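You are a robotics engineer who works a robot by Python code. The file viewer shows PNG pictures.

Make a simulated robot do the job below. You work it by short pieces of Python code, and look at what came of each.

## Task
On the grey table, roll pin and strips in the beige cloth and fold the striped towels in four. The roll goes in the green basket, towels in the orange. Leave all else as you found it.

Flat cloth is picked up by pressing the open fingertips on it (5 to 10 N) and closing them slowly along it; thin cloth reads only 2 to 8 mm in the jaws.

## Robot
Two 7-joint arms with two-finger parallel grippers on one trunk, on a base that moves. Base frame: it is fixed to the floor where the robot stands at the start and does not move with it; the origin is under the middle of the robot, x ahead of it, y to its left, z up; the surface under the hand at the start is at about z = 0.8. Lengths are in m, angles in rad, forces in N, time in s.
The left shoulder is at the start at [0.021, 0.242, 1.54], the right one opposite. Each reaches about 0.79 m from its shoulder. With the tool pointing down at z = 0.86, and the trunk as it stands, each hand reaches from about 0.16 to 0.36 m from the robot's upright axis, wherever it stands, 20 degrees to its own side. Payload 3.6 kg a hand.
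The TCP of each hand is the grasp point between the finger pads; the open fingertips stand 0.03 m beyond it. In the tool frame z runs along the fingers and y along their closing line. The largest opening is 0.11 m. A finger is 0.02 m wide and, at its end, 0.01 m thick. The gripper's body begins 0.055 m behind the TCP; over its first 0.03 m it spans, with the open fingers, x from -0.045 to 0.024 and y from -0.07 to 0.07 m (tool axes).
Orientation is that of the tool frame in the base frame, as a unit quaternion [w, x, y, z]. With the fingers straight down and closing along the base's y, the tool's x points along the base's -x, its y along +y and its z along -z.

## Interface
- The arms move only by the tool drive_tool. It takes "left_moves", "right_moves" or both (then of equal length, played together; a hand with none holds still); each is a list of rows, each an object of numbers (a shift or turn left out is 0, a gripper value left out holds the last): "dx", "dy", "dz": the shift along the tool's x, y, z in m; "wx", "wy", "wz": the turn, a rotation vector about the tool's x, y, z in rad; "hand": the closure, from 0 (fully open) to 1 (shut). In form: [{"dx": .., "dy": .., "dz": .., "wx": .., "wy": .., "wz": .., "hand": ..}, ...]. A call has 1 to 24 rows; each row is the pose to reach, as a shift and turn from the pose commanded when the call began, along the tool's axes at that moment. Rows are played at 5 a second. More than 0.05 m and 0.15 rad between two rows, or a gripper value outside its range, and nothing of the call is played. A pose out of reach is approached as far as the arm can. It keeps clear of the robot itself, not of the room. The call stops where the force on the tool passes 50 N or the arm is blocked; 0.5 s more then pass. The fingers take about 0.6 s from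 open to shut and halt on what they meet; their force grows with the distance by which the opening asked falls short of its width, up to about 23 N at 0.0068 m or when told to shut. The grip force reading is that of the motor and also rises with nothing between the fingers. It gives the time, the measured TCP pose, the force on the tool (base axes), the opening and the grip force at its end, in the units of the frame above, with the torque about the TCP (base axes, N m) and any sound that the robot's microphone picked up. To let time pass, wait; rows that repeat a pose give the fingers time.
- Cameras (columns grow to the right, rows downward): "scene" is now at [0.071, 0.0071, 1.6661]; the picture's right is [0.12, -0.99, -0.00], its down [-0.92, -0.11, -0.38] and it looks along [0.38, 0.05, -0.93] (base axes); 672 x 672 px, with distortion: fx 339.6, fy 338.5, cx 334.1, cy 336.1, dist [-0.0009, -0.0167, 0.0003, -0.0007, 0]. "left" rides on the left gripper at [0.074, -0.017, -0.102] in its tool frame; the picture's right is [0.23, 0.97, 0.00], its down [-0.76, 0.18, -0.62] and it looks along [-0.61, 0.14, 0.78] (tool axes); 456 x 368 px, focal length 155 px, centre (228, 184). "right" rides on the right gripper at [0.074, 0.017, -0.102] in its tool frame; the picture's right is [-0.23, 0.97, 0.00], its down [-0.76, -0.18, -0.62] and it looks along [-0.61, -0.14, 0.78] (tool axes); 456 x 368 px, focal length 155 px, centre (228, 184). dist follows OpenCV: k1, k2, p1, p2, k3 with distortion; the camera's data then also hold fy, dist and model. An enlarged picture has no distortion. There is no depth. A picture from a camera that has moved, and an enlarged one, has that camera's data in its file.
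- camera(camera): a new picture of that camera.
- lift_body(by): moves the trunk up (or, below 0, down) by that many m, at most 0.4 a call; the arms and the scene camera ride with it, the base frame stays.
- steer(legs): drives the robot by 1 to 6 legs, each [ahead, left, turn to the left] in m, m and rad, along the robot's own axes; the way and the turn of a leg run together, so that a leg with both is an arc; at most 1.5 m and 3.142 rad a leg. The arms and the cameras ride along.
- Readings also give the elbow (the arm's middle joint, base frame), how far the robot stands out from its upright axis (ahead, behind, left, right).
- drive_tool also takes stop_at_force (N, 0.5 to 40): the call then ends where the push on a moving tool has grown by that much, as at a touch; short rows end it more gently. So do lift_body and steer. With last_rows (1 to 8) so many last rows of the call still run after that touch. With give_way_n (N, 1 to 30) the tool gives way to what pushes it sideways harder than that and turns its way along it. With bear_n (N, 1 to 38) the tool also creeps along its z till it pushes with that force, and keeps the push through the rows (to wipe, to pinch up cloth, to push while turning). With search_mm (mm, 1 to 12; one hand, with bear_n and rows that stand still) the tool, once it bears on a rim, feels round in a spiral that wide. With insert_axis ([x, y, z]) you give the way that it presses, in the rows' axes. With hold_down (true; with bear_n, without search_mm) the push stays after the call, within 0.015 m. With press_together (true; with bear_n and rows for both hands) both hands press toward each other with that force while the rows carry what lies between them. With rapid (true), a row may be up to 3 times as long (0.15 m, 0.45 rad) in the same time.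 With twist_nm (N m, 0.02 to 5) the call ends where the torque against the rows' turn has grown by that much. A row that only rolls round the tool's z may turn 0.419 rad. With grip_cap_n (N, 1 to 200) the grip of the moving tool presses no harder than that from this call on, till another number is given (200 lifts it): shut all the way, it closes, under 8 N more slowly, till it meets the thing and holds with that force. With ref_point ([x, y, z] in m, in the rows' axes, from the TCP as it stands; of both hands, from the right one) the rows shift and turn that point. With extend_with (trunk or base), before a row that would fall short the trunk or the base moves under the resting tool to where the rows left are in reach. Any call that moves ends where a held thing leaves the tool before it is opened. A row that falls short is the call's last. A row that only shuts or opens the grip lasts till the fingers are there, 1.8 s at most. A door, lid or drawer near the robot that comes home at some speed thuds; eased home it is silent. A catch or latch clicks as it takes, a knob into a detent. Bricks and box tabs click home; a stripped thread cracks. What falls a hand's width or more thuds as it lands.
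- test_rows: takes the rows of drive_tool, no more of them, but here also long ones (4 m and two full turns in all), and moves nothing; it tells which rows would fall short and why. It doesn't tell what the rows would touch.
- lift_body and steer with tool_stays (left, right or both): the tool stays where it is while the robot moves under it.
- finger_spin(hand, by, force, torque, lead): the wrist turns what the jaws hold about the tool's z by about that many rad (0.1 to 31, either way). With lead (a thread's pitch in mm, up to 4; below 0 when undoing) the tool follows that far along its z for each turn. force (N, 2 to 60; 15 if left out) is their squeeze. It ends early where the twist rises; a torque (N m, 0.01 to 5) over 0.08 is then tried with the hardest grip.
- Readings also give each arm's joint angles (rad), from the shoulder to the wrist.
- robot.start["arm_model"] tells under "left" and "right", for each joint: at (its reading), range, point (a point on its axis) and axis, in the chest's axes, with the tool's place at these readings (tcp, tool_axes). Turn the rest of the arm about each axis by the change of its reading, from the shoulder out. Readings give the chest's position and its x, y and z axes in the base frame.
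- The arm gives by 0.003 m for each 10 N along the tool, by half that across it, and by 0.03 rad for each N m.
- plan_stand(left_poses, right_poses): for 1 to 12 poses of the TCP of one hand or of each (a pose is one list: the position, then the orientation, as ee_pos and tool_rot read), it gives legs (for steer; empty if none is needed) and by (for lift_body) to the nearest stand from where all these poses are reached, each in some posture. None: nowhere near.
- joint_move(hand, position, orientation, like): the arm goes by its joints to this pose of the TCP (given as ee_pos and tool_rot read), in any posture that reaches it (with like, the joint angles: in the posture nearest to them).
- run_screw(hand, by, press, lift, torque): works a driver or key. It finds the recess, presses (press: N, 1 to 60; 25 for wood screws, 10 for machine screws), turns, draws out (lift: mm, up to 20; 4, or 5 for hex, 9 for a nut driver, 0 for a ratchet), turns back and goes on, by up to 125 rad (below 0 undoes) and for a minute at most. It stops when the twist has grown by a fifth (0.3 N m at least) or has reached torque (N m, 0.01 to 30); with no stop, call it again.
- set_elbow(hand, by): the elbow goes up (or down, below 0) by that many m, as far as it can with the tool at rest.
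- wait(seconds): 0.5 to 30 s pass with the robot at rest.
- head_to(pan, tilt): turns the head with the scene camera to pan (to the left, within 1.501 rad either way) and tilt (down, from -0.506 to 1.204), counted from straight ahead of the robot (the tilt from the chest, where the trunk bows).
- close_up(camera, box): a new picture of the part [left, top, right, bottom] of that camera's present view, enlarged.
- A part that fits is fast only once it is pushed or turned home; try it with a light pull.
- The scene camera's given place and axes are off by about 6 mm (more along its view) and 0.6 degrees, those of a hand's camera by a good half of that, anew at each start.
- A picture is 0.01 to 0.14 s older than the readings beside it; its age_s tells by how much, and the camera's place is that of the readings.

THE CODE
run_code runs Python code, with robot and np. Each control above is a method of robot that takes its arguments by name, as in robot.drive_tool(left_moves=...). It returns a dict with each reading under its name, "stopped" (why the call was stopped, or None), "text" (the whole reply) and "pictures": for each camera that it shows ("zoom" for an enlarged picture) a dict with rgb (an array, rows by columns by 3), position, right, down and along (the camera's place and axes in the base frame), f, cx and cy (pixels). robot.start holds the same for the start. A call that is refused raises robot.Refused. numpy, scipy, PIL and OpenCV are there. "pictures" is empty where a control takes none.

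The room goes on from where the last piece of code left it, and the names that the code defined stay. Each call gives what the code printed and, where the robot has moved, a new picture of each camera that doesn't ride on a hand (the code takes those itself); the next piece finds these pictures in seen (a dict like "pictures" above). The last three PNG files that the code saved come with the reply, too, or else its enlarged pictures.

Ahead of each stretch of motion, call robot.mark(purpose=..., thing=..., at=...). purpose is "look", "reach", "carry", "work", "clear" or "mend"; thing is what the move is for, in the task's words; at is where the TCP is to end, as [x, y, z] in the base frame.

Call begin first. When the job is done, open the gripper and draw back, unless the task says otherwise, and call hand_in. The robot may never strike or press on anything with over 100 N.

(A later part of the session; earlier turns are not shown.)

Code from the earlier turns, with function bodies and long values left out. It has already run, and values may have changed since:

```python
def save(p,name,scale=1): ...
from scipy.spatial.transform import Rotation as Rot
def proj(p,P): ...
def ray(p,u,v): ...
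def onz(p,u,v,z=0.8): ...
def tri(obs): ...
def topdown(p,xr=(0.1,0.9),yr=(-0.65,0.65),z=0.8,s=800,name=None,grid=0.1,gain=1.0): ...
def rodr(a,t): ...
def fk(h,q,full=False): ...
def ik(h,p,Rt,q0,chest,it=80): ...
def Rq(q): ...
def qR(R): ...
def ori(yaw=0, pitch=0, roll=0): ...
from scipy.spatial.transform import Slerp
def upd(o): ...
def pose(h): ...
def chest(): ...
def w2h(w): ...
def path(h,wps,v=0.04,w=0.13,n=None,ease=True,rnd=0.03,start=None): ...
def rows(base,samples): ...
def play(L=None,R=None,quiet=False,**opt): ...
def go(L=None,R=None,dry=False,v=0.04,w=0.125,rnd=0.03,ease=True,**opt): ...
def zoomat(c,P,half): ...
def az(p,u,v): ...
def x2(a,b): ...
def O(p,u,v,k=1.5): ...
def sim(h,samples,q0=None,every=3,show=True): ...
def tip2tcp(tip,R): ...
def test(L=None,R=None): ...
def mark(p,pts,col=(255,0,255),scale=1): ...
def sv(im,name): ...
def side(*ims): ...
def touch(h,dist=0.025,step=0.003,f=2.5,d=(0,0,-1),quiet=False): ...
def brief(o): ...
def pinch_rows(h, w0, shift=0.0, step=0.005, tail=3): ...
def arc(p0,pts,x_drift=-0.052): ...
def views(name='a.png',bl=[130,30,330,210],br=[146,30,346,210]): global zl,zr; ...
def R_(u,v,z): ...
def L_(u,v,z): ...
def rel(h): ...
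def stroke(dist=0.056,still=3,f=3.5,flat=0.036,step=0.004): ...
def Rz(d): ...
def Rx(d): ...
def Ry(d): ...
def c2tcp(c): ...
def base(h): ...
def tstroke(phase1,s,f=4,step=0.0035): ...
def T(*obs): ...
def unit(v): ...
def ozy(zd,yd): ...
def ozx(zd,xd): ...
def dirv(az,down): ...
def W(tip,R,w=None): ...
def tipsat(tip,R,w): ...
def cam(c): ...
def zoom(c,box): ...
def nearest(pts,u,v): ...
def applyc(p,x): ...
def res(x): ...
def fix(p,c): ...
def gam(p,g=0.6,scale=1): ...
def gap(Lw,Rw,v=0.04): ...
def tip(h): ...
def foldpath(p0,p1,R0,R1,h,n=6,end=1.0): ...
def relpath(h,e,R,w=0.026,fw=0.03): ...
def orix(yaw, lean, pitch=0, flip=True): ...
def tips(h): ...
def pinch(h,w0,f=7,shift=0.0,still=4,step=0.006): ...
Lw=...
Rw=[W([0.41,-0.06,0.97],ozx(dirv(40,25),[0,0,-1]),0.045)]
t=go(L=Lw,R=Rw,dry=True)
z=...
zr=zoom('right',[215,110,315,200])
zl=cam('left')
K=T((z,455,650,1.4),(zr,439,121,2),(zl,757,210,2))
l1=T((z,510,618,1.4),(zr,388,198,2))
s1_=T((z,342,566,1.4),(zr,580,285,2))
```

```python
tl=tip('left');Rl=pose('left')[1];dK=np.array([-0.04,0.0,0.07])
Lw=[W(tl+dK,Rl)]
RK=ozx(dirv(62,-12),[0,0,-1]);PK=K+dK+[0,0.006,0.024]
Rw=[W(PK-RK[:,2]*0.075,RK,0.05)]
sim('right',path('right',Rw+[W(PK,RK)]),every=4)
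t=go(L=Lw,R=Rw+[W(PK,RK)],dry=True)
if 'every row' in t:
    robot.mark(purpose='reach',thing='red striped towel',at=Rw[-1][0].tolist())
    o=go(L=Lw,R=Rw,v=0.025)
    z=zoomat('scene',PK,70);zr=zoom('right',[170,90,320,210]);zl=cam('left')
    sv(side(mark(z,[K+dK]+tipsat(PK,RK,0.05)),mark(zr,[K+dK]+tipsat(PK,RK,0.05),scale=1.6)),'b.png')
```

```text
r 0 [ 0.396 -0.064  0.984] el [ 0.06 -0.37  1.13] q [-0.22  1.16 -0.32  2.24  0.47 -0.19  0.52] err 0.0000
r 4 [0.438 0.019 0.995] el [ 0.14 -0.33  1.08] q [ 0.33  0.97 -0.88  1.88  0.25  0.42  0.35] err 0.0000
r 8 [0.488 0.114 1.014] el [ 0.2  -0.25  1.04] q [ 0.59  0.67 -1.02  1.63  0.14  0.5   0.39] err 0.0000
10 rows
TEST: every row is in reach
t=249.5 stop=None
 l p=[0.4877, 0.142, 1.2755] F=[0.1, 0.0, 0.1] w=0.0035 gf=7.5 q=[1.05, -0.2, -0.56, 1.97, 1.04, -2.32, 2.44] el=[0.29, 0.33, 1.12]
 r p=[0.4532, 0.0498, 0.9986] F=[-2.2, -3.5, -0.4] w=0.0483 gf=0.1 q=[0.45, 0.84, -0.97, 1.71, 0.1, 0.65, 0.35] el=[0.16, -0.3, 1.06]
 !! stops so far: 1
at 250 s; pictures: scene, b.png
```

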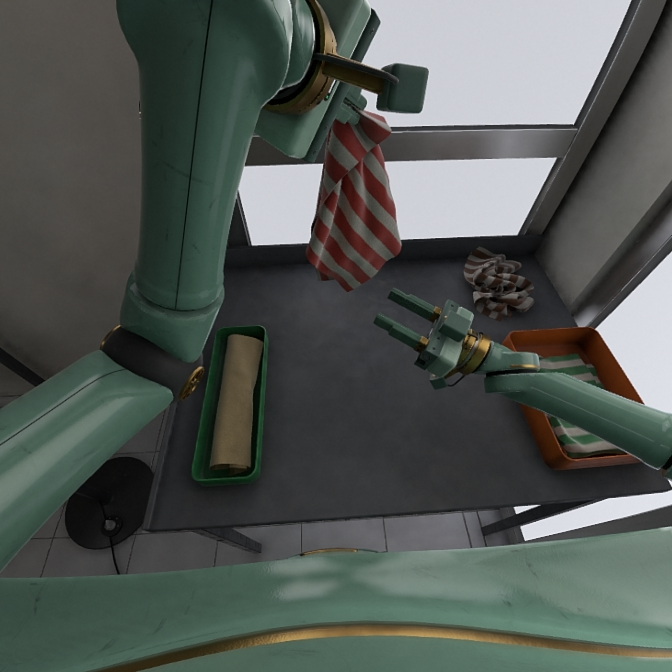

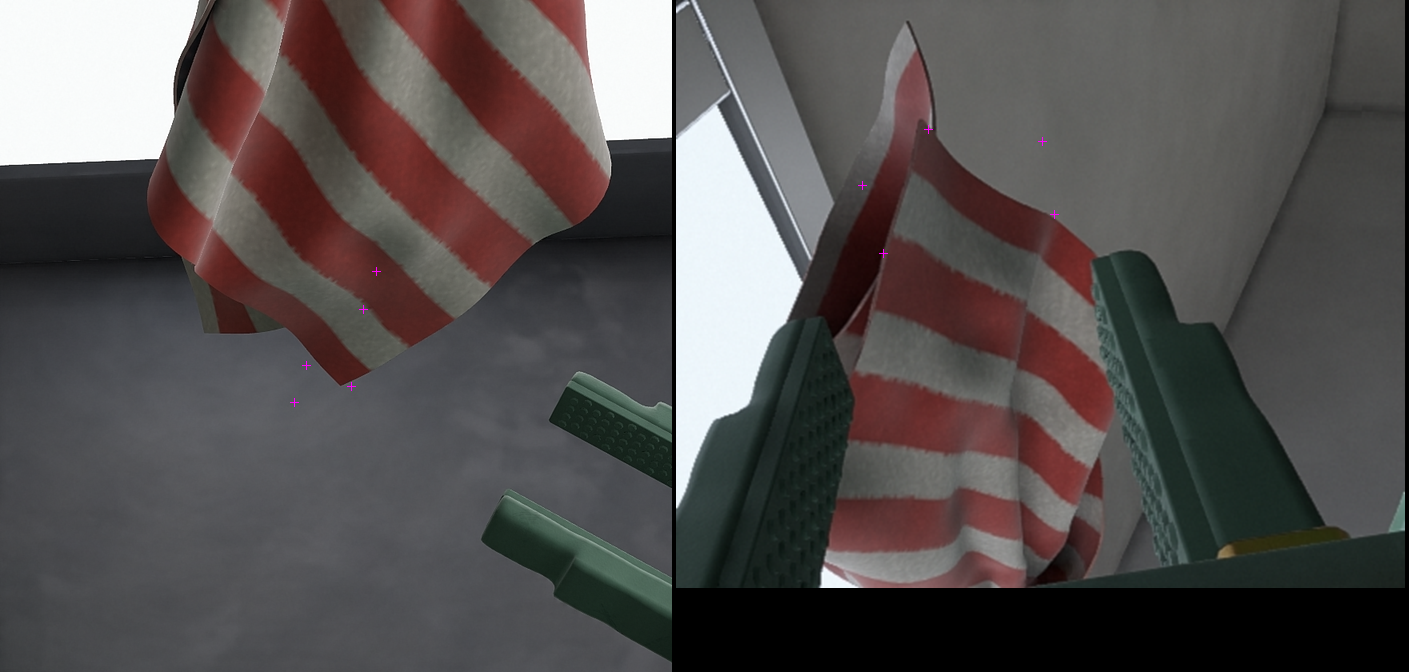

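```python
import inspect
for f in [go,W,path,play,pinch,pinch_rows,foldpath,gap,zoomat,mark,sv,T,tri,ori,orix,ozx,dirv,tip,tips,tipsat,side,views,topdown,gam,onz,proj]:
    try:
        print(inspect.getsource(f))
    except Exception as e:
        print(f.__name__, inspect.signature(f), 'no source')
print(brief() if callable(brief) else '')
```

```text
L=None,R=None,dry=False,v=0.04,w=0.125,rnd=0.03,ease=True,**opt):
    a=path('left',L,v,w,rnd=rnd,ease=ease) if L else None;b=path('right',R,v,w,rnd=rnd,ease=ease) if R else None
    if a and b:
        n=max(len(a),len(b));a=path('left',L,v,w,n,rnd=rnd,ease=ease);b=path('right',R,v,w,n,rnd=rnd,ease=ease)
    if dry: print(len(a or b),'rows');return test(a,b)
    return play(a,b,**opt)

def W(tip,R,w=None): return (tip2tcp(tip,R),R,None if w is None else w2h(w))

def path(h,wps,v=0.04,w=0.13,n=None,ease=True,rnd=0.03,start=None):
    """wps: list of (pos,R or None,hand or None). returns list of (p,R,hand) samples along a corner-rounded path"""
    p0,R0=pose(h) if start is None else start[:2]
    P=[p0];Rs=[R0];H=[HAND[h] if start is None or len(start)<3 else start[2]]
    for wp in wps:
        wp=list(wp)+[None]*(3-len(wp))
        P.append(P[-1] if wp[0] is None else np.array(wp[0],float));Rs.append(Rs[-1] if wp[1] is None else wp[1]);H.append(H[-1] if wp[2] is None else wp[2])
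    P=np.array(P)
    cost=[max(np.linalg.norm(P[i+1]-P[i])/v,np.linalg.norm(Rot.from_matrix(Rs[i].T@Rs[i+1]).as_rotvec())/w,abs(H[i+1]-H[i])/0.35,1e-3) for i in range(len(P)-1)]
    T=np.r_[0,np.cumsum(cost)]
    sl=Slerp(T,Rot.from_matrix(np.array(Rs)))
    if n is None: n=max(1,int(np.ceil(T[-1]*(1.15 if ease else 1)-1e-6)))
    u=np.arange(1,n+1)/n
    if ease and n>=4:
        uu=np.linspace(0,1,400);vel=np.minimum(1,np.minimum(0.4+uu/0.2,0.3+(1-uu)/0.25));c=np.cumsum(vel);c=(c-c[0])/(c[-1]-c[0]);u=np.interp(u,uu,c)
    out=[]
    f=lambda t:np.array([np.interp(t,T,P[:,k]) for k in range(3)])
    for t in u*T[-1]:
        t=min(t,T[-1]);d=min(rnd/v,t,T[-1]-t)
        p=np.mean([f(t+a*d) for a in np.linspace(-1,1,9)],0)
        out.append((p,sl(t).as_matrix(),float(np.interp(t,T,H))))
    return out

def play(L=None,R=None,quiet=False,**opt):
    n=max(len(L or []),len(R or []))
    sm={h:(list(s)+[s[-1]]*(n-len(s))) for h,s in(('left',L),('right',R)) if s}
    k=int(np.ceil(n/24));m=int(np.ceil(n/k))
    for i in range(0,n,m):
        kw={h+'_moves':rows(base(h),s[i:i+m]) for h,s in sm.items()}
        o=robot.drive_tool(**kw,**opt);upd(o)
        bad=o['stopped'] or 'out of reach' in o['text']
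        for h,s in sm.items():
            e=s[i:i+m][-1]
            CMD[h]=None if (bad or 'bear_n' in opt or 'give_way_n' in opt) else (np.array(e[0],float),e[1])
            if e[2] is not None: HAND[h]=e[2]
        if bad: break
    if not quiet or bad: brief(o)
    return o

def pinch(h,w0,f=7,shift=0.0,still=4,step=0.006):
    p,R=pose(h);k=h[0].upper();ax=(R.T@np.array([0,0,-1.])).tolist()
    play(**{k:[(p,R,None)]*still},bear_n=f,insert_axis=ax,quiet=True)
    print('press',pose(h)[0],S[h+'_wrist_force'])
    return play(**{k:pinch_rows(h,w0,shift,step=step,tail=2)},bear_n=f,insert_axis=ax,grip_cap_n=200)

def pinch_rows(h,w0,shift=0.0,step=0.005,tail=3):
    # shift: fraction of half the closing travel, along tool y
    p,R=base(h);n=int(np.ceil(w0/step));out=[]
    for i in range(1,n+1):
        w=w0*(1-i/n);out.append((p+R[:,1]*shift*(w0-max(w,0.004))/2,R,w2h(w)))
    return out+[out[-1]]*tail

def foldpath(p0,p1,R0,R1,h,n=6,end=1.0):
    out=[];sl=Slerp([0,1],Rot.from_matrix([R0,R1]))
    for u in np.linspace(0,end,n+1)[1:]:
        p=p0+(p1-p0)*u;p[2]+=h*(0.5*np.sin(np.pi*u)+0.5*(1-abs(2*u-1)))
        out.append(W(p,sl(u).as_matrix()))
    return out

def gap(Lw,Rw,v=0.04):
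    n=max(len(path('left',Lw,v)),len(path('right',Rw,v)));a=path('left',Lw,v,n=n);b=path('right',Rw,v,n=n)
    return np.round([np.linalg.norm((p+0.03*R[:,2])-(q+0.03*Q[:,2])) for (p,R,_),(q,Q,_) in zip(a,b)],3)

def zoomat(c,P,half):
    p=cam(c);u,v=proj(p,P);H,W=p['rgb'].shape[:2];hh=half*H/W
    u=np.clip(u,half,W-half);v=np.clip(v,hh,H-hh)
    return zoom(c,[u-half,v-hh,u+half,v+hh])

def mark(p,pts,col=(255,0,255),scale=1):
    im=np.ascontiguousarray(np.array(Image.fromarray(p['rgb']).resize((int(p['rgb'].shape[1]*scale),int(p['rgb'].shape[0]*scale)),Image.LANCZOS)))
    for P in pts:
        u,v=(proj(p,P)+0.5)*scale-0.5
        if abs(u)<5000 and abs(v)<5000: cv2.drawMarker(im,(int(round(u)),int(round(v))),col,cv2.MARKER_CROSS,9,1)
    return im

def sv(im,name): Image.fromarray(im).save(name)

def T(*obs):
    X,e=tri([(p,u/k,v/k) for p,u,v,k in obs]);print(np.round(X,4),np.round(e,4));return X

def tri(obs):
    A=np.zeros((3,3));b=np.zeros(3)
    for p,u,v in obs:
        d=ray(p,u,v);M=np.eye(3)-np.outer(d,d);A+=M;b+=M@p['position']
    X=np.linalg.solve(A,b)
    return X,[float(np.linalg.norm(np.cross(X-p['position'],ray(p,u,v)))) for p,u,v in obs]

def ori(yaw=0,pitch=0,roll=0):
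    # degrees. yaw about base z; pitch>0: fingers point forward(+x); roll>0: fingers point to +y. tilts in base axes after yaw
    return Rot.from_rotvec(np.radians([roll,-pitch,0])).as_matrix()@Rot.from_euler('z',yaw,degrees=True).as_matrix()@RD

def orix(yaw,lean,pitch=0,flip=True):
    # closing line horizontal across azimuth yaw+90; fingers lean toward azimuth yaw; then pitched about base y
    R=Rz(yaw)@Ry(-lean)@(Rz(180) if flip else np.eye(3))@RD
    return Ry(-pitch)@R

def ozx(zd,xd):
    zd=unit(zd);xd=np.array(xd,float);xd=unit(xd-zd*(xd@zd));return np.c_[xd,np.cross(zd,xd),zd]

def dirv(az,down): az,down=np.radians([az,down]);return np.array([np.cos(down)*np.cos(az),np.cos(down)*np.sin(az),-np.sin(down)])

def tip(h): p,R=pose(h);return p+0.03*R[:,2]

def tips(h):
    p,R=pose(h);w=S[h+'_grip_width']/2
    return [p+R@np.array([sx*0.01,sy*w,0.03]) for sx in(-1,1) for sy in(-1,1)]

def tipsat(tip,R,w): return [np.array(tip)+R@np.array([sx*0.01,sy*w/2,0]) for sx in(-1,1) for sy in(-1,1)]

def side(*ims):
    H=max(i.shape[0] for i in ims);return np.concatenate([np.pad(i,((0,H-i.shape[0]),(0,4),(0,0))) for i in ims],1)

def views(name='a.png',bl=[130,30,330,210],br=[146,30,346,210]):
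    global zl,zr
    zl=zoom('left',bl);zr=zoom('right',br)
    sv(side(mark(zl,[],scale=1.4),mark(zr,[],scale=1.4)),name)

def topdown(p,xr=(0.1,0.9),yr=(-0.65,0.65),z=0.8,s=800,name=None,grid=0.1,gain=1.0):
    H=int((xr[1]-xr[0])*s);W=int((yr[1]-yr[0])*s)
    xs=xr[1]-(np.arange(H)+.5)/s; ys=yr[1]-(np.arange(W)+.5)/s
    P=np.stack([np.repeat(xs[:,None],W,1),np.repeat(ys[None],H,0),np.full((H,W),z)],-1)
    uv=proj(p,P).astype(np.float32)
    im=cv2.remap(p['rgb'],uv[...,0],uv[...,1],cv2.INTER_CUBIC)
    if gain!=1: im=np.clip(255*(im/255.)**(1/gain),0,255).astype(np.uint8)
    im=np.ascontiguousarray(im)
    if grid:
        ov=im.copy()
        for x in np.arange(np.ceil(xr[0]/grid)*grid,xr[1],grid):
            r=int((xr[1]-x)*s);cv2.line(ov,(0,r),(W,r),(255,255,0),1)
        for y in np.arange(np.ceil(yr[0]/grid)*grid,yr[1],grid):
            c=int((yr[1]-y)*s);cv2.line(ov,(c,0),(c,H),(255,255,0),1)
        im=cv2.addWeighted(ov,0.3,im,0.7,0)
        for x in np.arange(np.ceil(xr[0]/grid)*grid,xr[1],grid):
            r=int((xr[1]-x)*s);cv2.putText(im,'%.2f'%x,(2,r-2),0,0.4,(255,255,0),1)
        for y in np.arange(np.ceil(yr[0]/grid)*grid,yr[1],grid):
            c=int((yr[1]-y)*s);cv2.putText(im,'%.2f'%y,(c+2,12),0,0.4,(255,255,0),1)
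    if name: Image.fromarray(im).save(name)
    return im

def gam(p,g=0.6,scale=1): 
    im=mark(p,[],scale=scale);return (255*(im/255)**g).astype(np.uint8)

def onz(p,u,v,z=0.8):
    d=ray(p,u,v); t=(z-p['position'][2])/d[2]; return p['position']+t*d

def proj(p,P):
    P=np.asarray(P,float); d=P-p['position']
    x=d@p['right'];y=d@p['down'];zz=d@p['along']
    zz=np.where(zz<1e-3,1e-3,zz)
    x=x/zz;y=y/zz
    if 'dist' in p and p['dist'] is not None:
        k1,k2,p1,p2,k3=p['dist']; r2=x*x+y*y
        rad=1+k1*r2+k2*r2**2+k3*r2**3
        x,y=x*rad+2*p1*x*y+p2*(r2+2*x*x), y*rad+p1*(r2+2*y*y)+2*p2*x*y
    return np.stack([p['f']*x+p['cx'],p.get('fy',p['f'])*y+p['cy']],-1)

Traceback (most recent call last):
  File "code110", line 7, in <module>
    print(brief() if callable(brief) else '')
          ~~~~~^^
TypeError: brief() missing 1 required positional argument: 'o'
at 250 s; pictures: none, as the robot has not moved
```

```python
print(pose('left'),pose('right'),PK,K+dK)
s=cam('scene');r=cam('right');l=cam('left')
sv(mark(s,[PK],scale=1.5),'a.png')
zr=zoomat('right',PK,90)
sv(side(mark(r,[PK]+tipsat(PK,RK,0.048),scale=2),),'b.png')
zs=zoomat('scene',PK,70)
sv(side(mark(zs,[PK]+tipsat(PK,RK,0.048)),mark(zr,[PK]+tipsat(PK,RK,0.048),scale=1.5)),'c.png')
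```

```text
(array([0.4877, 0.142 , 1.2755]), array([[-0.5439, -0.2996,  0.7838],
       [-0.7915,  0.4934, -0.3607],
       [-0.2786, -0.8166, -0.5055]])) (array([0.4532, 0.0498, 0.9986]), array([[ 0.0969, -0.886 ,  0.4534],
       [ 0.1819,  0.4636,  0.8672],
       [-0.9785, -0.0016,  0.2061]])) [0.5018 0.1397 1.0205] [0.5018 0.1337 0.9965]
at 251 s; pictures: a.png, b.png, c.png
```

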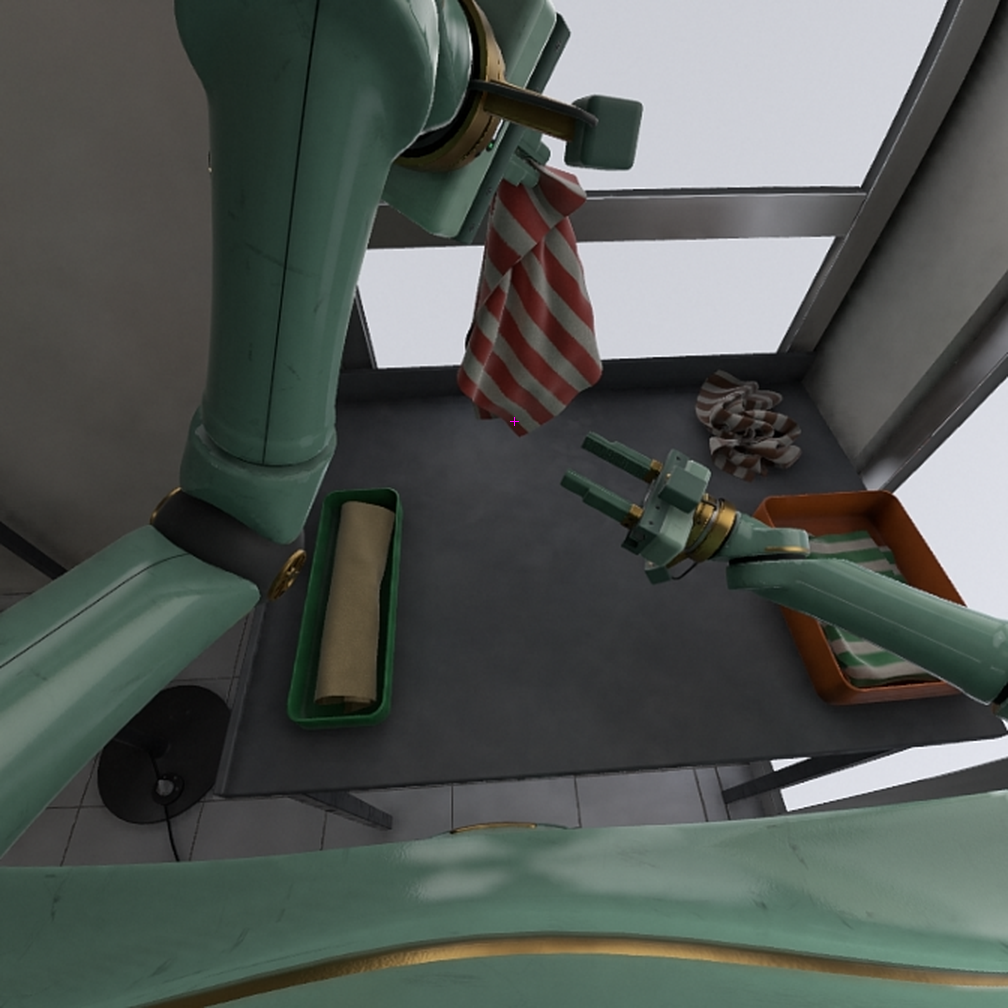

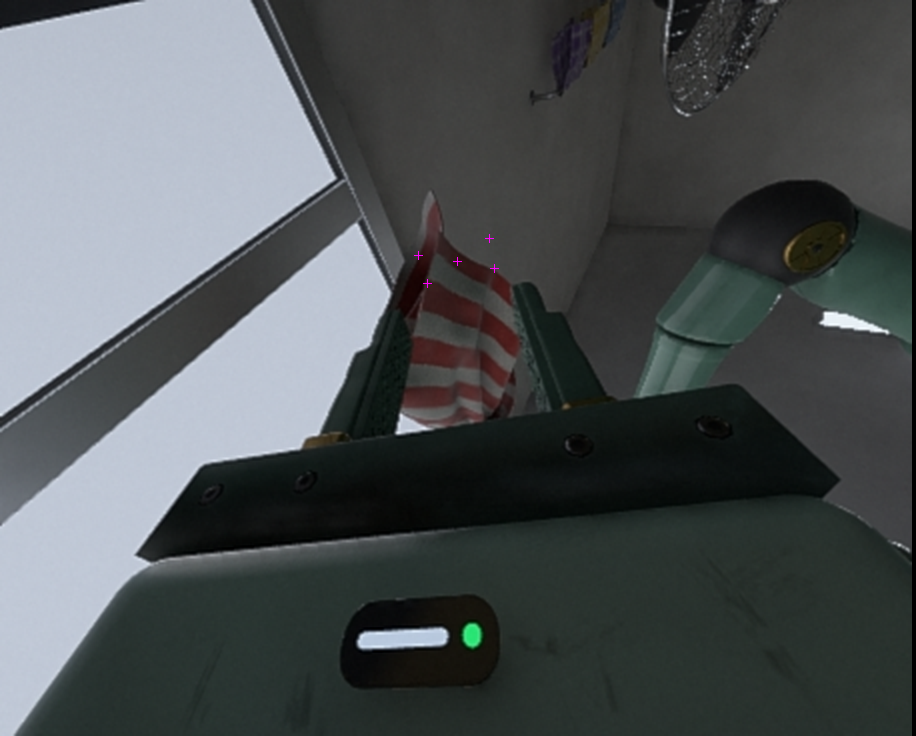

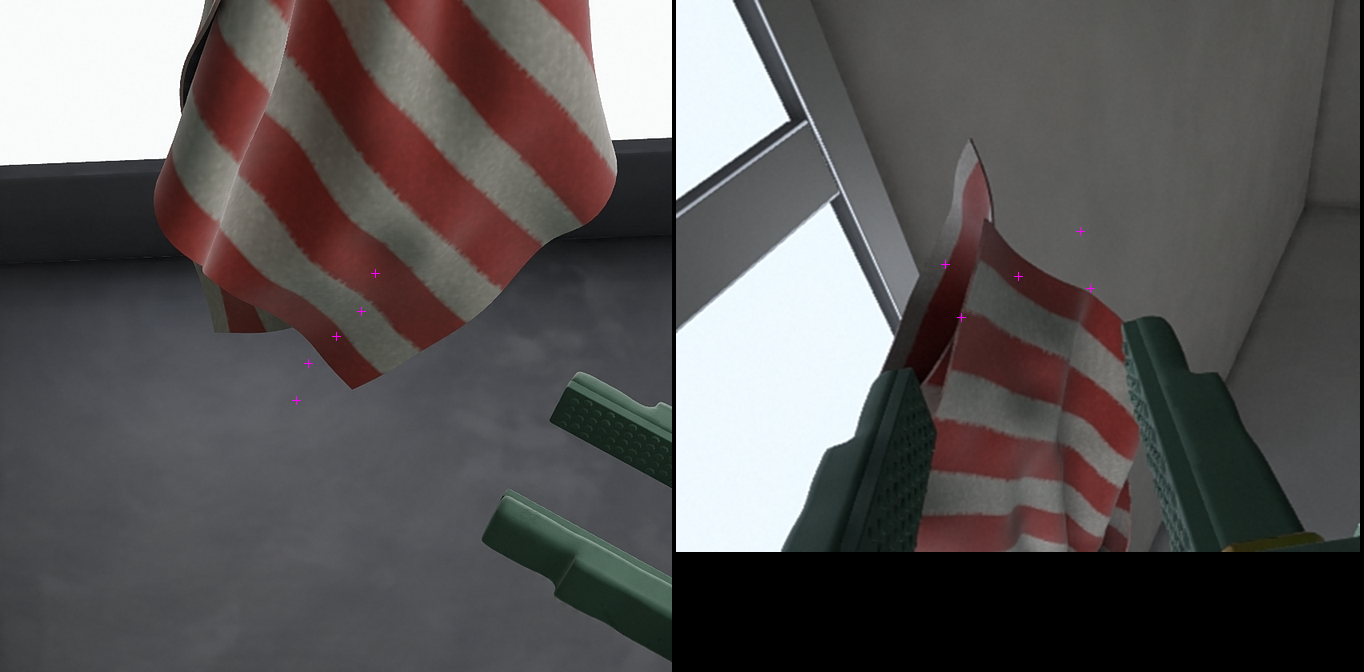

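```python
Kc=T((zs,352,389,1),(zr,986-676,219,1.5))
Kb=T((zs,213,331,1),(zr,971-676,140,1.5))
print(np.round(tipsat(PK,RK,0.048),3))
for P in (Kc,Kb): print(RK.T@(P-PK))
```

```text
[0.503  0.1327 0.9946] [0.0008 0.0008]
[0.5337 0.1821 0.9916] [0.0009 0.0009]
[[0.522 0.127 1.03 ]
 [0.48  0.149 1.03 ]
 [0.524 0.13  1.011]
 [0.482 0.153 1.011]]
[ 0.0241 -0.0043 -0.0109]
[ 0.0392 -0.0082  0.0453]
at 251 s; pictures: none, as the robot has not moved
```

```python
zr2=zoomat('right',PK,40)
ray_pts=[zs['position']+ray(zs,296,328)*t for t in np.arange(0.66,0.80,0.01)]
for P in ray_pts: print(np.round(P,3),np.round(proj(zr2,P)*2))
sv((255*(mark(zr2,ray_pts,scale=2)/255)**0.6).astype(np.uint8),'a.png')
```

```text
[0.582 0.153 0.944] [-304. -353.]
[0.589 0.153 0.937] [-387. -422.]
[0.597 0.152 0.93 ] [-471. -493.]
[0.604 0.152 0.923] [-558. -566.]
[0.611 0.152 0.916] [-646. -641.]
[0.618 0.152 0.909] [-737. -717.]
[0.625 0.152 0.902] [-830. -796.]
[0.632 0.152 0.895] [-926. -876.]
[0.639 0.152 0.888] [-1024.  -959.]
[0.646 0.152 0.881] [-1125. -1044.]
[0.653 0.152 0.874] [-1228. -1131.]
[0.661 0.152 0.867] [-1335. -1221.]
[0.668 0.152 0.86 ] [-1444. -1313.]
[0.675 0.152 0.853] [-1556. -1408.]
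[0.682 0.152 0.846] [-1672. -1505.]
at 251 s; pictures: a.png
```

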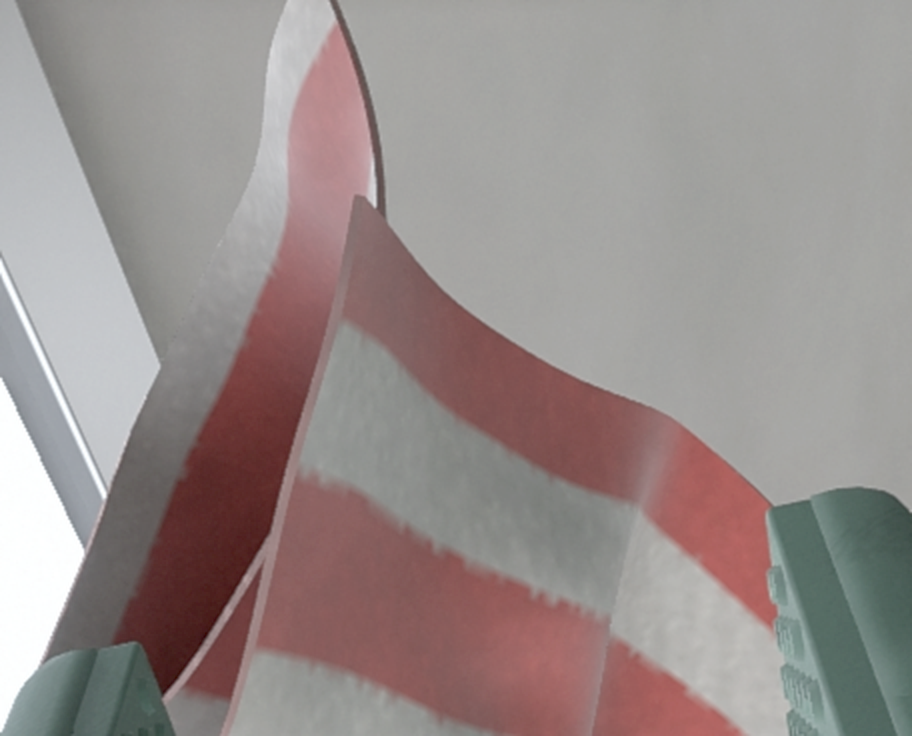

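```python
PK=Kc+np.array([0.0,0.006,0.023])
robot.mark(purpose='reach',thing='red striped towel (corner)',at=tip2tcp(PK,RK).tolist())
go(R=[W(PK,RK,0.044)],v=0.03)
zr=zoomat('right',PK,70);zs=zoomat('scene',PK,60)
sv(side(mark(zs,[PK]),gam(zr,0.7,1.5)),'a.png')
```

```text
t=252.5 stop=None
 l p=[0.4882, 0.1415, 1.2758] F=[0.4, -0.3, -0.1] w=0.0035 gf=7.3 q=[1.06, -0.2, -0.56, 1.96, 1.04, -2.31, 2.44] el=[0.29, 0.33, 1.12]
 r p=[0.4901, 0.1124, 1.0114] F=[-2.1, -3.4, -0.2] w=0.0454 gf=0.2 q=[0.58, 0.66, -1.01, 1.62, 0.11, 0.51, 0.41] el=[0.2, -0.25, 1.04]
 !! stops so far: 1
at 253 s; pictures: scene, a.png
```

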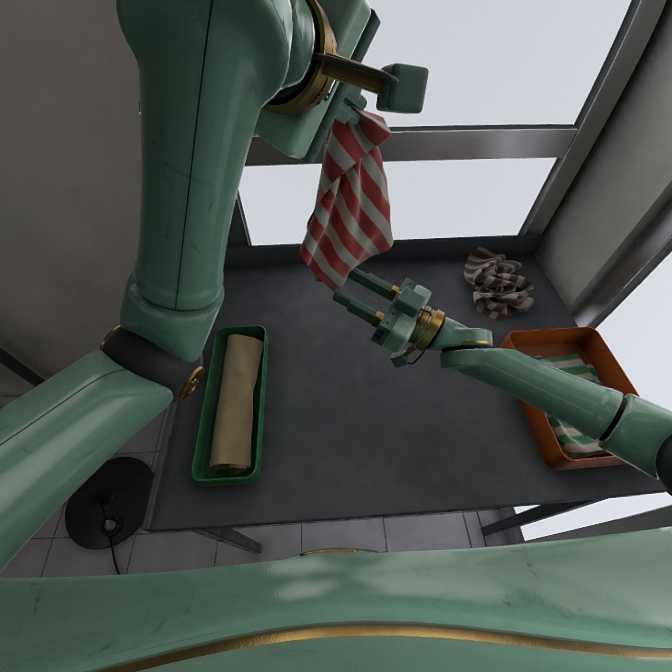

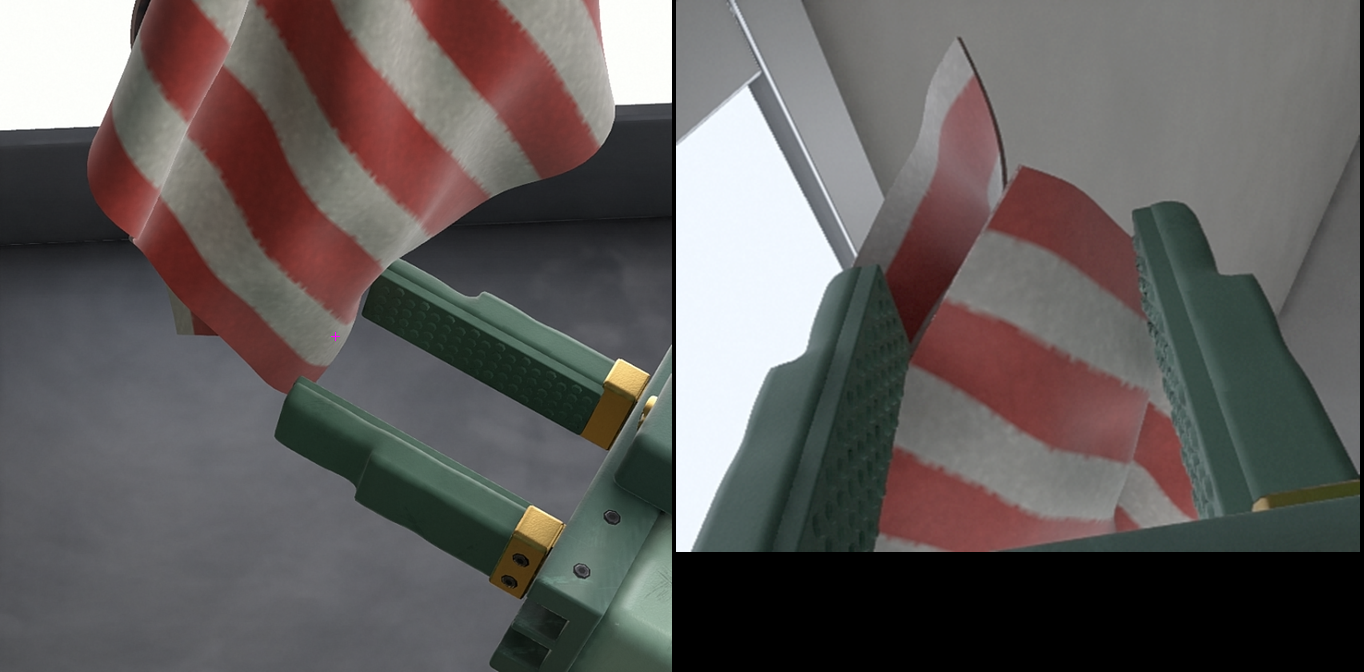

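```python
Kc2=T((zs,292,394,1),(zr,1022-676,166,1.5))
e1=T((zs,325,367,1),(zr,988-676,227,1.5))
e2=T((zs,352,322,1),(zr,945-676,301,1.5))
e3=T((zs,368,291,1),(zr,910-676,360,1.5))
Kb=T((zs,177,335,1),(zr,959-676,38,1.5))
p,R=pose('right');t=tip('right')
for P in (Kc2,e1,e2,e3,Kb): print(np.round(R.T@(P-t),4))
print(np.round(tips('right'),3))
```

```text
[0.5011 0.1495 0.9974] [0.0019 0.0019]
[0.5055 0.1398 1.0042] [0.0019 0.0019]
[0.5134 0.1311 1.0154] [0.003 0.003]
[0.5193 0.1242 1.0236] [0.0056 0.0056]
[0.5314 0.1848 0.9914] [0.0022 0.0022]
[0.0215 0.0078 0.0042]
[ 0.0135 -0.0006 -0.0007]
[ 0.0017 -0.0117 -0.0022]
[-0.007  -0.0201 -0.0037]
[ 0.0367 -0.0022  0.0475]
[[0.523 0.126 1.027]
 [0.483 0.147 1.027]
 [0.525 0.129 1.008]
 [0.485 0.151 1.008]]
at 253 s; pictures: none, as the robot has not moved
```

```python
PK2=PK+RK@np.array([0.004,-0.003,0.008])
robot.mark(purpose='reach',thing='red striped towel (corner)',at=tip2tcp(PK2,RK).tolist())
go(R=[W(PK+RK@np.array([0.004,-0.003,0.0]),RK,0.06),W(PK2,RK,0.06)],v=0.008)
zr=zoomat('right',PK,70);zs=zoomat('scene',PK,60)
sv(side(mark(zs,[PK2]),gam(zr,0.7,1.5)),'a.png')
```

```text
t=254.4 stop=None
 l p=[0.4882, 0.1414, 1.2758] F=[0.2, -0.2, 0.0] w=0.0035 gf=7.3 q=[1.06, -0.2, -0.56, 1.96, 1.04, -2.31, 2.44] el=[0.29, 0.33, 1.12]
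 r p=[0.4956, 0.1197, 1.0089] F=[-2.3, -3.5, -0.2] w=0.0602 gf=0.1 q=[0.6, 0.63, -1.02, 1.59, 0.1, 0.51, 0.41] el=[0.21, -0.24, 1.04]
 !! stops so far: 1
at 255 s; pictures: scene, a.png
```

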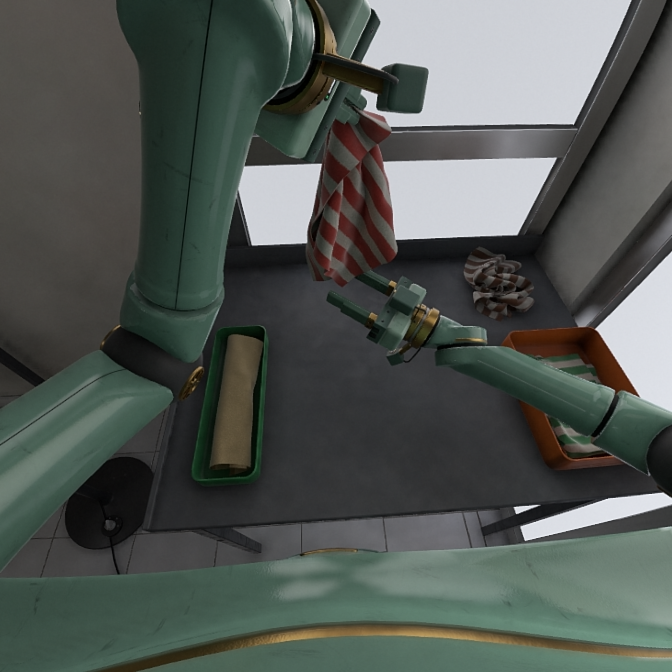

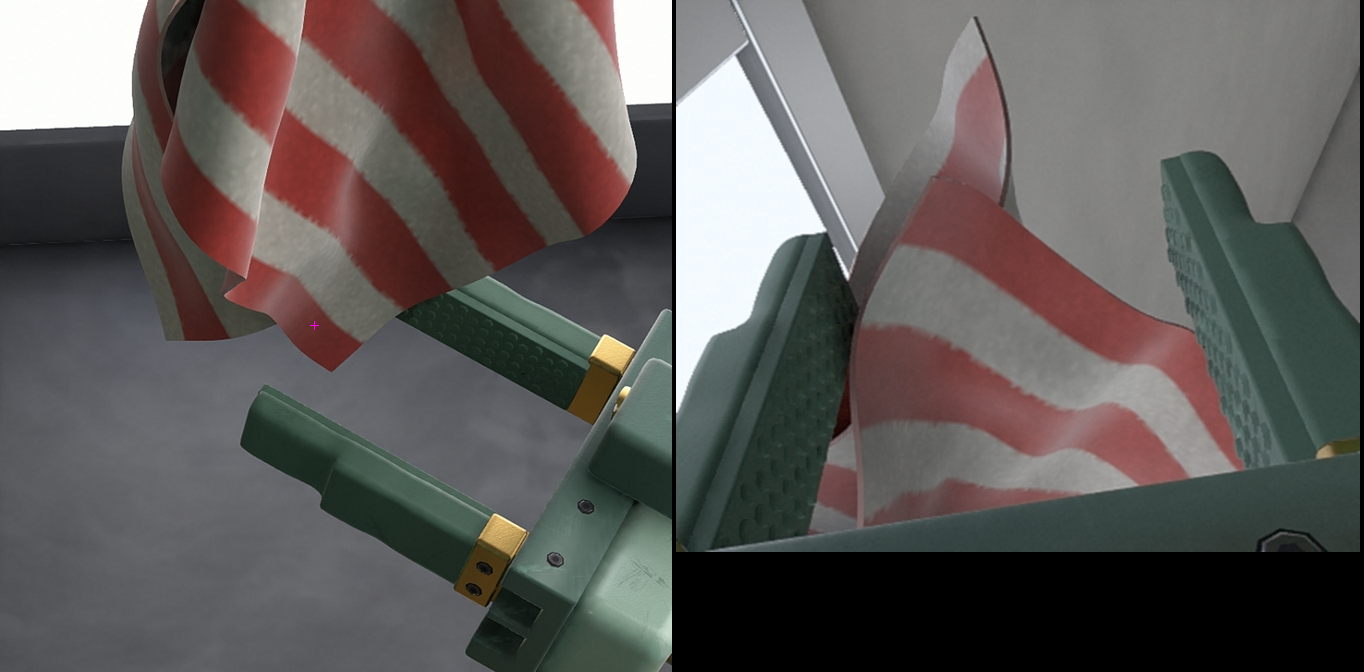

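```python
Kc2=T((zs,333,372,1),(zr,933-676,177,1.5))
e1=T((zs,362,343,1),(zr,895-676,245,1.5))
e2=T((zs,413,308,1),(zr,859-676,322,1.5))
Kb=T((zs,166,341,1),(zr,976-676,17,1.5))
p,R=pose('right');t=tip('right')
for P in (Kc2,e1,e2,Kb): print(np.round(R.T@(P-t),4))
l=cam('left');sv(gam(l,0.7,2),'a.png')
```

```text
[0.513  0.138  0.9936] [0.0011 0.0011]
[0.5182 0.1288 1.0012] [0.0018 0.0018]
[0.5227 0.1152 1.0102] [0.0003 0.0003]
[0.5283 0.1886 0.9917] [0.0019 0.0019]
[ 0.02   -0.0067 -0.0093]
[ 0.0113 -0.0156 -0.0133]
[ 0.0006 -0.026  -0.0211]
[0.0325 0.0038 0.041 ]
at 256 s; pictures: a.png
```

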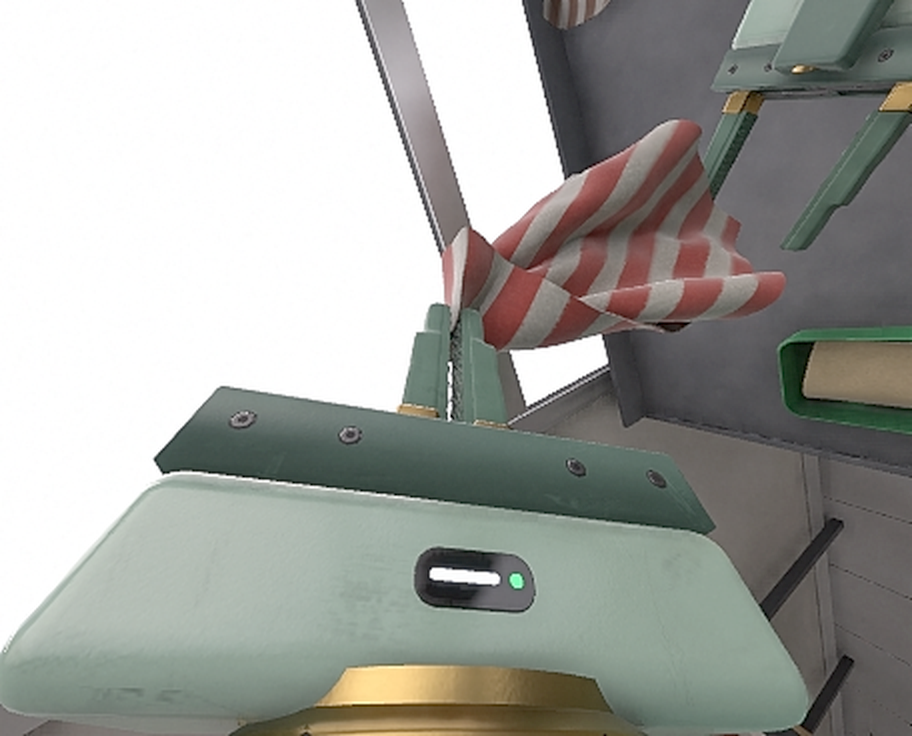

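```python
p,R=pose('right')
robot.mark(purpose='reach',thing='red striped towel (corner)',at=p.tolist())
play(R=pinch_rows('right',0.06,step=0.012,tail=2),grip_cap_n=200)
zr=zoomat('right',PK,70);zs=zoomat('scene',PK,60)
sv(side(mark(zs,[PK2]),gam(zr,0.7,1.5)),'a.png')
print([ (j['range']) for j in robot.start['arm_model']['left']['joints']] if 'joints' in robot.start['arm_model']['left'] else robot.start['arm_model']['left'])
```

```text
t=258.2 stop=None
 l p=[0.4882, 0.1415, 1.2758] F=[0.2, -0.3, -0.1] w=0.0035 gf=7.9 q=[1.06, -0.2, -0.56, 1.96, 1.04, -2.31, 2.44] el=[0.29, 0.33, 1.12]
 r p=[0.4955, 0.119, 1.0086] F=[-2.1, -3.4, 0.0] w=0.0019 gf=22.9 q=[0.59, 0.63, -1.02, 1.58, 0.1, 0.53, 0.4] el=[0.21, -0.24, 1.04]
 !! stops so far: 1
{'at': [0.22497, -0.09215, -0.29601, 1.43484, 0.67597, -2.06856, 0.99658], 'range': [[-1.15192, 2.96706], [-0.40143, 2.56563], [-2.56563, 2.56563], [0.03491, 2.51327], [-2.86234, 2.86234], [-2.86234, 2.86234], [-3.00197, 3.00197]], 'point': [[0.0195, 0.1738, 0.0002], [0.0195, 0.2418, 0.0002], [0.0403, 0.2332, -0.0906], [0.1159, 0.2046, -0.2956], [0.206, 0.1754, -0.3148], [0.3917, 0.1166, -0.294], [0.3916, 0.1168, -0.349]], 'axis': [[0.0, -1.0, 0.0001], [0.9747, 0.0, 0.2235], [-0.2225, 0.0921, 0.9706], [-0.304, -0.9524, 0.0207], [-0.9479, 0.3003, -0.1062], [-0.731, -0.4651, 0.4994], [0.0008, -0.003, 1.0]], 'slides': [False, False, False, False, False, False, False], 'tcp': [0.3915, 0.1172, -0.484], 'tool_axes': [[-1.0, 0.0092, 0.0008], [0.0092, 1.0, 0.003], [-0.0008, 0.003, -1.0]]}
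at 258 s; pictures: scene, a.png
```

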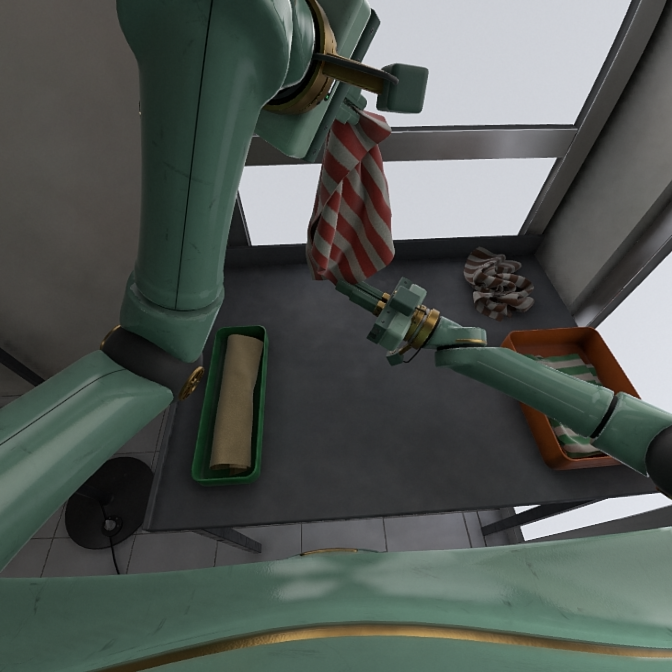

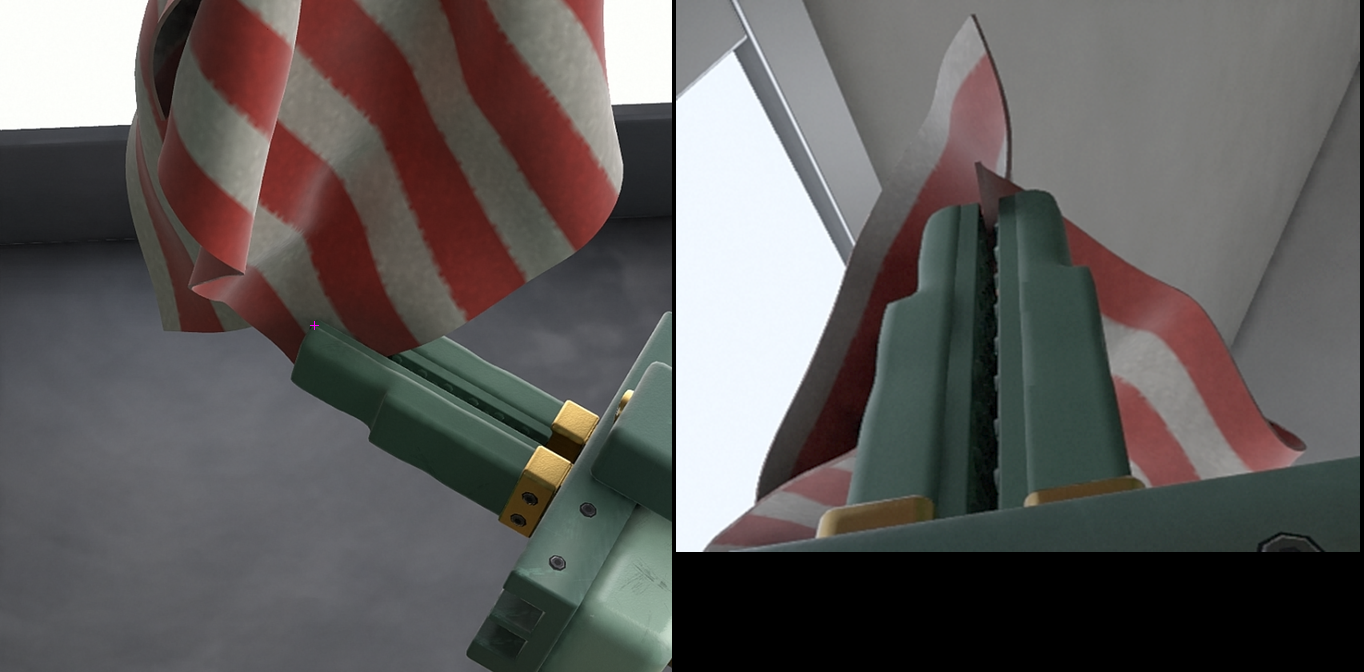

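```python
def slerp(R0,R1,u): return Slerp([0,1],Rot.from_matrix([R0,R1]))(u).as_matrix()
RH=ozx(dirv(10,28),[0,-1,0.0])
RL0=pose('left')[1]
RLa=ozx(dirv(-25,25),[0,-0.6,-0.8])
RLb=ozx(dirv(-15,18),[0,0,-1])
Rw=[W([0.52,0.06,1.09],slerp(RK,RH,0.5)),W([0.53,0.03,1.26],RH)]
Lw=[W([0.51,0.22,1.19],slerp(RL0,RLa,0.5)),W([0.505,0.19,1.09],RLa)]
print(gap(Lw,Rw))
t=go(L=Lw,R=Rw,dry=True);print(t)
Lw2=Lw+[W([0.42,0.20,0.97],RLb)]
t=go(L=Lw2,dry=True);print(t)
```

```text
[0.234 0.216 0.2   0.187 0.18  0.179 0.179 0.173 0.164 0.161 0.167 0.182
 0.203 0.222 0.235]
16 rows
TEST: every row is in reach
every row is in reach
13 rows
TEST: every row is in reach
every row is in reach
at 258 s; pictures: scene
```

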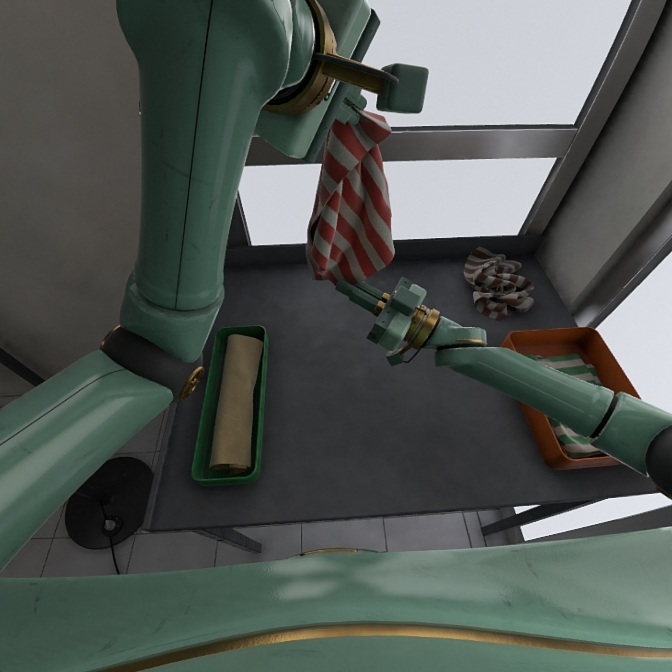

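```python
a=path('left',Lw2+[W([0.53,0.06,0.89],ozx(dirv(-12,22),[0,0,-1])),W([0.59,0.224,1.075],ori(-87,45))]);sim('left',a)
b=path('right',Rw+[W([0.60,-0.137,1.075],ori(93,45,-15))]);sim('right',b);
```

```text
l 0 [0.488 0.156 1.264] el [0.29 0.35 1.1 ] q [ 1.02 -0.14 -0.57  2.01  1.04 -2.28  2.38] err 0.0000
l 3 [0.486 0.221 1.204] el [0.25 0.44 1.06] q [ 0.85  0.15 -0.57  2.18  0.99 -1.99  2.04] err 0.0000
l 6 [0.476 0.203 1.101] el [0.19 0.48 1.02] q [ 0.64  0.3  -0.79  2.17  0.58 -1.51  1.68] err 0.0000
l 9 [0.43  0.205 1.031] el [0.15 0.51 1.  ] q [ 0.51  0.42 -1.02  2.22  0.15 -1.39  1.56] err 0.0000
l 12 [0.407 0.188 0.969] el [0.13 0.5  0.99] q [ 0.45  0.41 -1.22  2.08 -0.22 -1.33  1.52] err 0.0000
l 15 [0.472 0.105 0.923] el [0.18 0.41 0.99] q [ 0.57  0.09 -1.24  1.58 -0.27 -1.22  1.57] err 0.0000
l 18 [0.512 0.087 0.928] el [0.21 0.38 1.02] q [ 0.71  0.01 -1.26  1.43 -0.08 -1.21  1.36] err 0.0000
l 21 [0.529 0.128 0.978] el [0.25 0.42 1.05] q [ 0.88  0.13 -1.24  1.6   0.34 -1.4   0.95] err 0.0000
l 24 [0.546 0.169 1.028] el [0.28 0.45 1.1 ] q [ 1.06  0.22 -1.23  1.68  0.7  -1.59  0.61] err 0.0000
l 27 [0.56  0.204 1.072] el [0.3  0.47 1.14] q [ 1.22  0.27 -1.23  1.68  0.97 -1.74  0.34] err 0.0000
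l 30 [0.569 0.224 1.096] el [0.31 0.48 1.17] q [ 1.3   0.29 -1.23  1.66  1.09 -1.81  0.19] err 0.0001
r 0 [0.496 0.113 1.015] el [ 0.21 -0.25  1.05] q [ 0.6   0.67 -1.01  1.64  0.11  0.44  0.41] err 0.0000
r 3 [0.497 0.083 1.05 ] el [ 0.21 -0.3   1.09] q [ 0.71  0.86 -1.06  1.9   0.16  0.04  0.5 ] err 0.0000
r 6 [0.499 0.049 1.088] el [ 0.22 -0.33  1.17] q [ 1.05  1.04 -1.3   2.11  0.33 -0.37  0.54] err 0.0000
r 9 [0.501 0.035 1.153] el [ 0.25 -0.33  1.23] q [ 1.45  1.06 -1.47  2.26  0.73 -0.87  0.43] err 0.0000
r 12 [0.503 0.029 1.227] el [ 0.28 -0.31  1.29] q [ 1.76  0.94 -1.49  2.29  1.12 -1.39  0.39] err 0.0000
r 15 [ 0.517 -0.001  1.244] el [ 0.28 -0.3   1.32] q [ 1.88  0.89 -1.55  2.23  1.3  -1.65  0.32] err 0.0000
r 18 [ 0.55  -0.07   1.164] el [ 0.27 -0.31  1.29] q [ 1.77  0.96 -1.65  2.1   1.22 -1.61  0.16] err 0.0000
r 21 [ 0.575 -0.121  1.105] el [ 0.27 -0.31  1.27] q [ 1.69  0.97 -1.72  1.94  1.16 -1.56  0.05] err 0.0000
r 22 [ 0.579 -0.13   1.095] el [ 0.27 -0.31  1.27] q [ 1.68  0.96 -1.73  1.91  1.15 -1.55  0.03] err 0.0003
at 258 s; pictures: none, as the robot has not moved
```

```python
robot.mark(purpose='work',thing='red striped towel',at=Rw[-1][0].tolist())
o=go(L=Lw,R=Rw)
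if not o['stopped']:
    robot.mark(purpose='clear',thing='red striped towel',at=tip2tcp([0.42,0.19,0.99],RLb).tolist())
    go(L=[W([0.503,0.187,1.085],RLa,0.045),W([0.42,0.19,0.99],RLb,0.048)])
s=cam('scene');l=cam('left');r=cam('right')
zs=zoomat('scene',[0.53,0.05,1.05],110)
sv(side(gam(zs,0.8,1.0),gam(l,0.7,1.8)),'a.png')
```

```text
t=261.8 stop=None
 l p=[0.4807, 0.202, 1.1019] F=[-0.4, -0.5, 0.5] w=0.0038 gf=7.2 q=[0.65, 0.29, -0.77, 2.16, 0.59, -1.5, 1.68] el=[0.2, 0.48, 1.02]
 r p=[0.5052, 0.0266, 1.2744] F=[-1.3, -1.6, 0.4] w=0.0019 gf=23.1 q=[1.93, 0.84, -1.51, 2.24, 1.33, -1.65, 0.37] el=[0.29, -0.29, 1.33]
 !! stops so far: 1
t=263.9 stop=None
 l p=[0.3928, 0.1969, 0.9999] F=[-0.1, -0.2, 0.4] w=0.0478 gf=0.1 q=[0.47, 0.45, -1.23, 2.21, -0.15, -1.42, 1.52] el=[0.13, 0.51, 1.0]
 r p=[0.5055, 0.0262, 1.2741] F=[-1.5, -1.7, 0.3] w=0.0019 gf=23.0 q=[1.93, 0.84, -1.51, 2.24, 1.32, -1.65, 0.37] el=[0.29, -0.29, 1.33]
 !! stops so far: 1
at 265 s; pictures: scene, a.png
```

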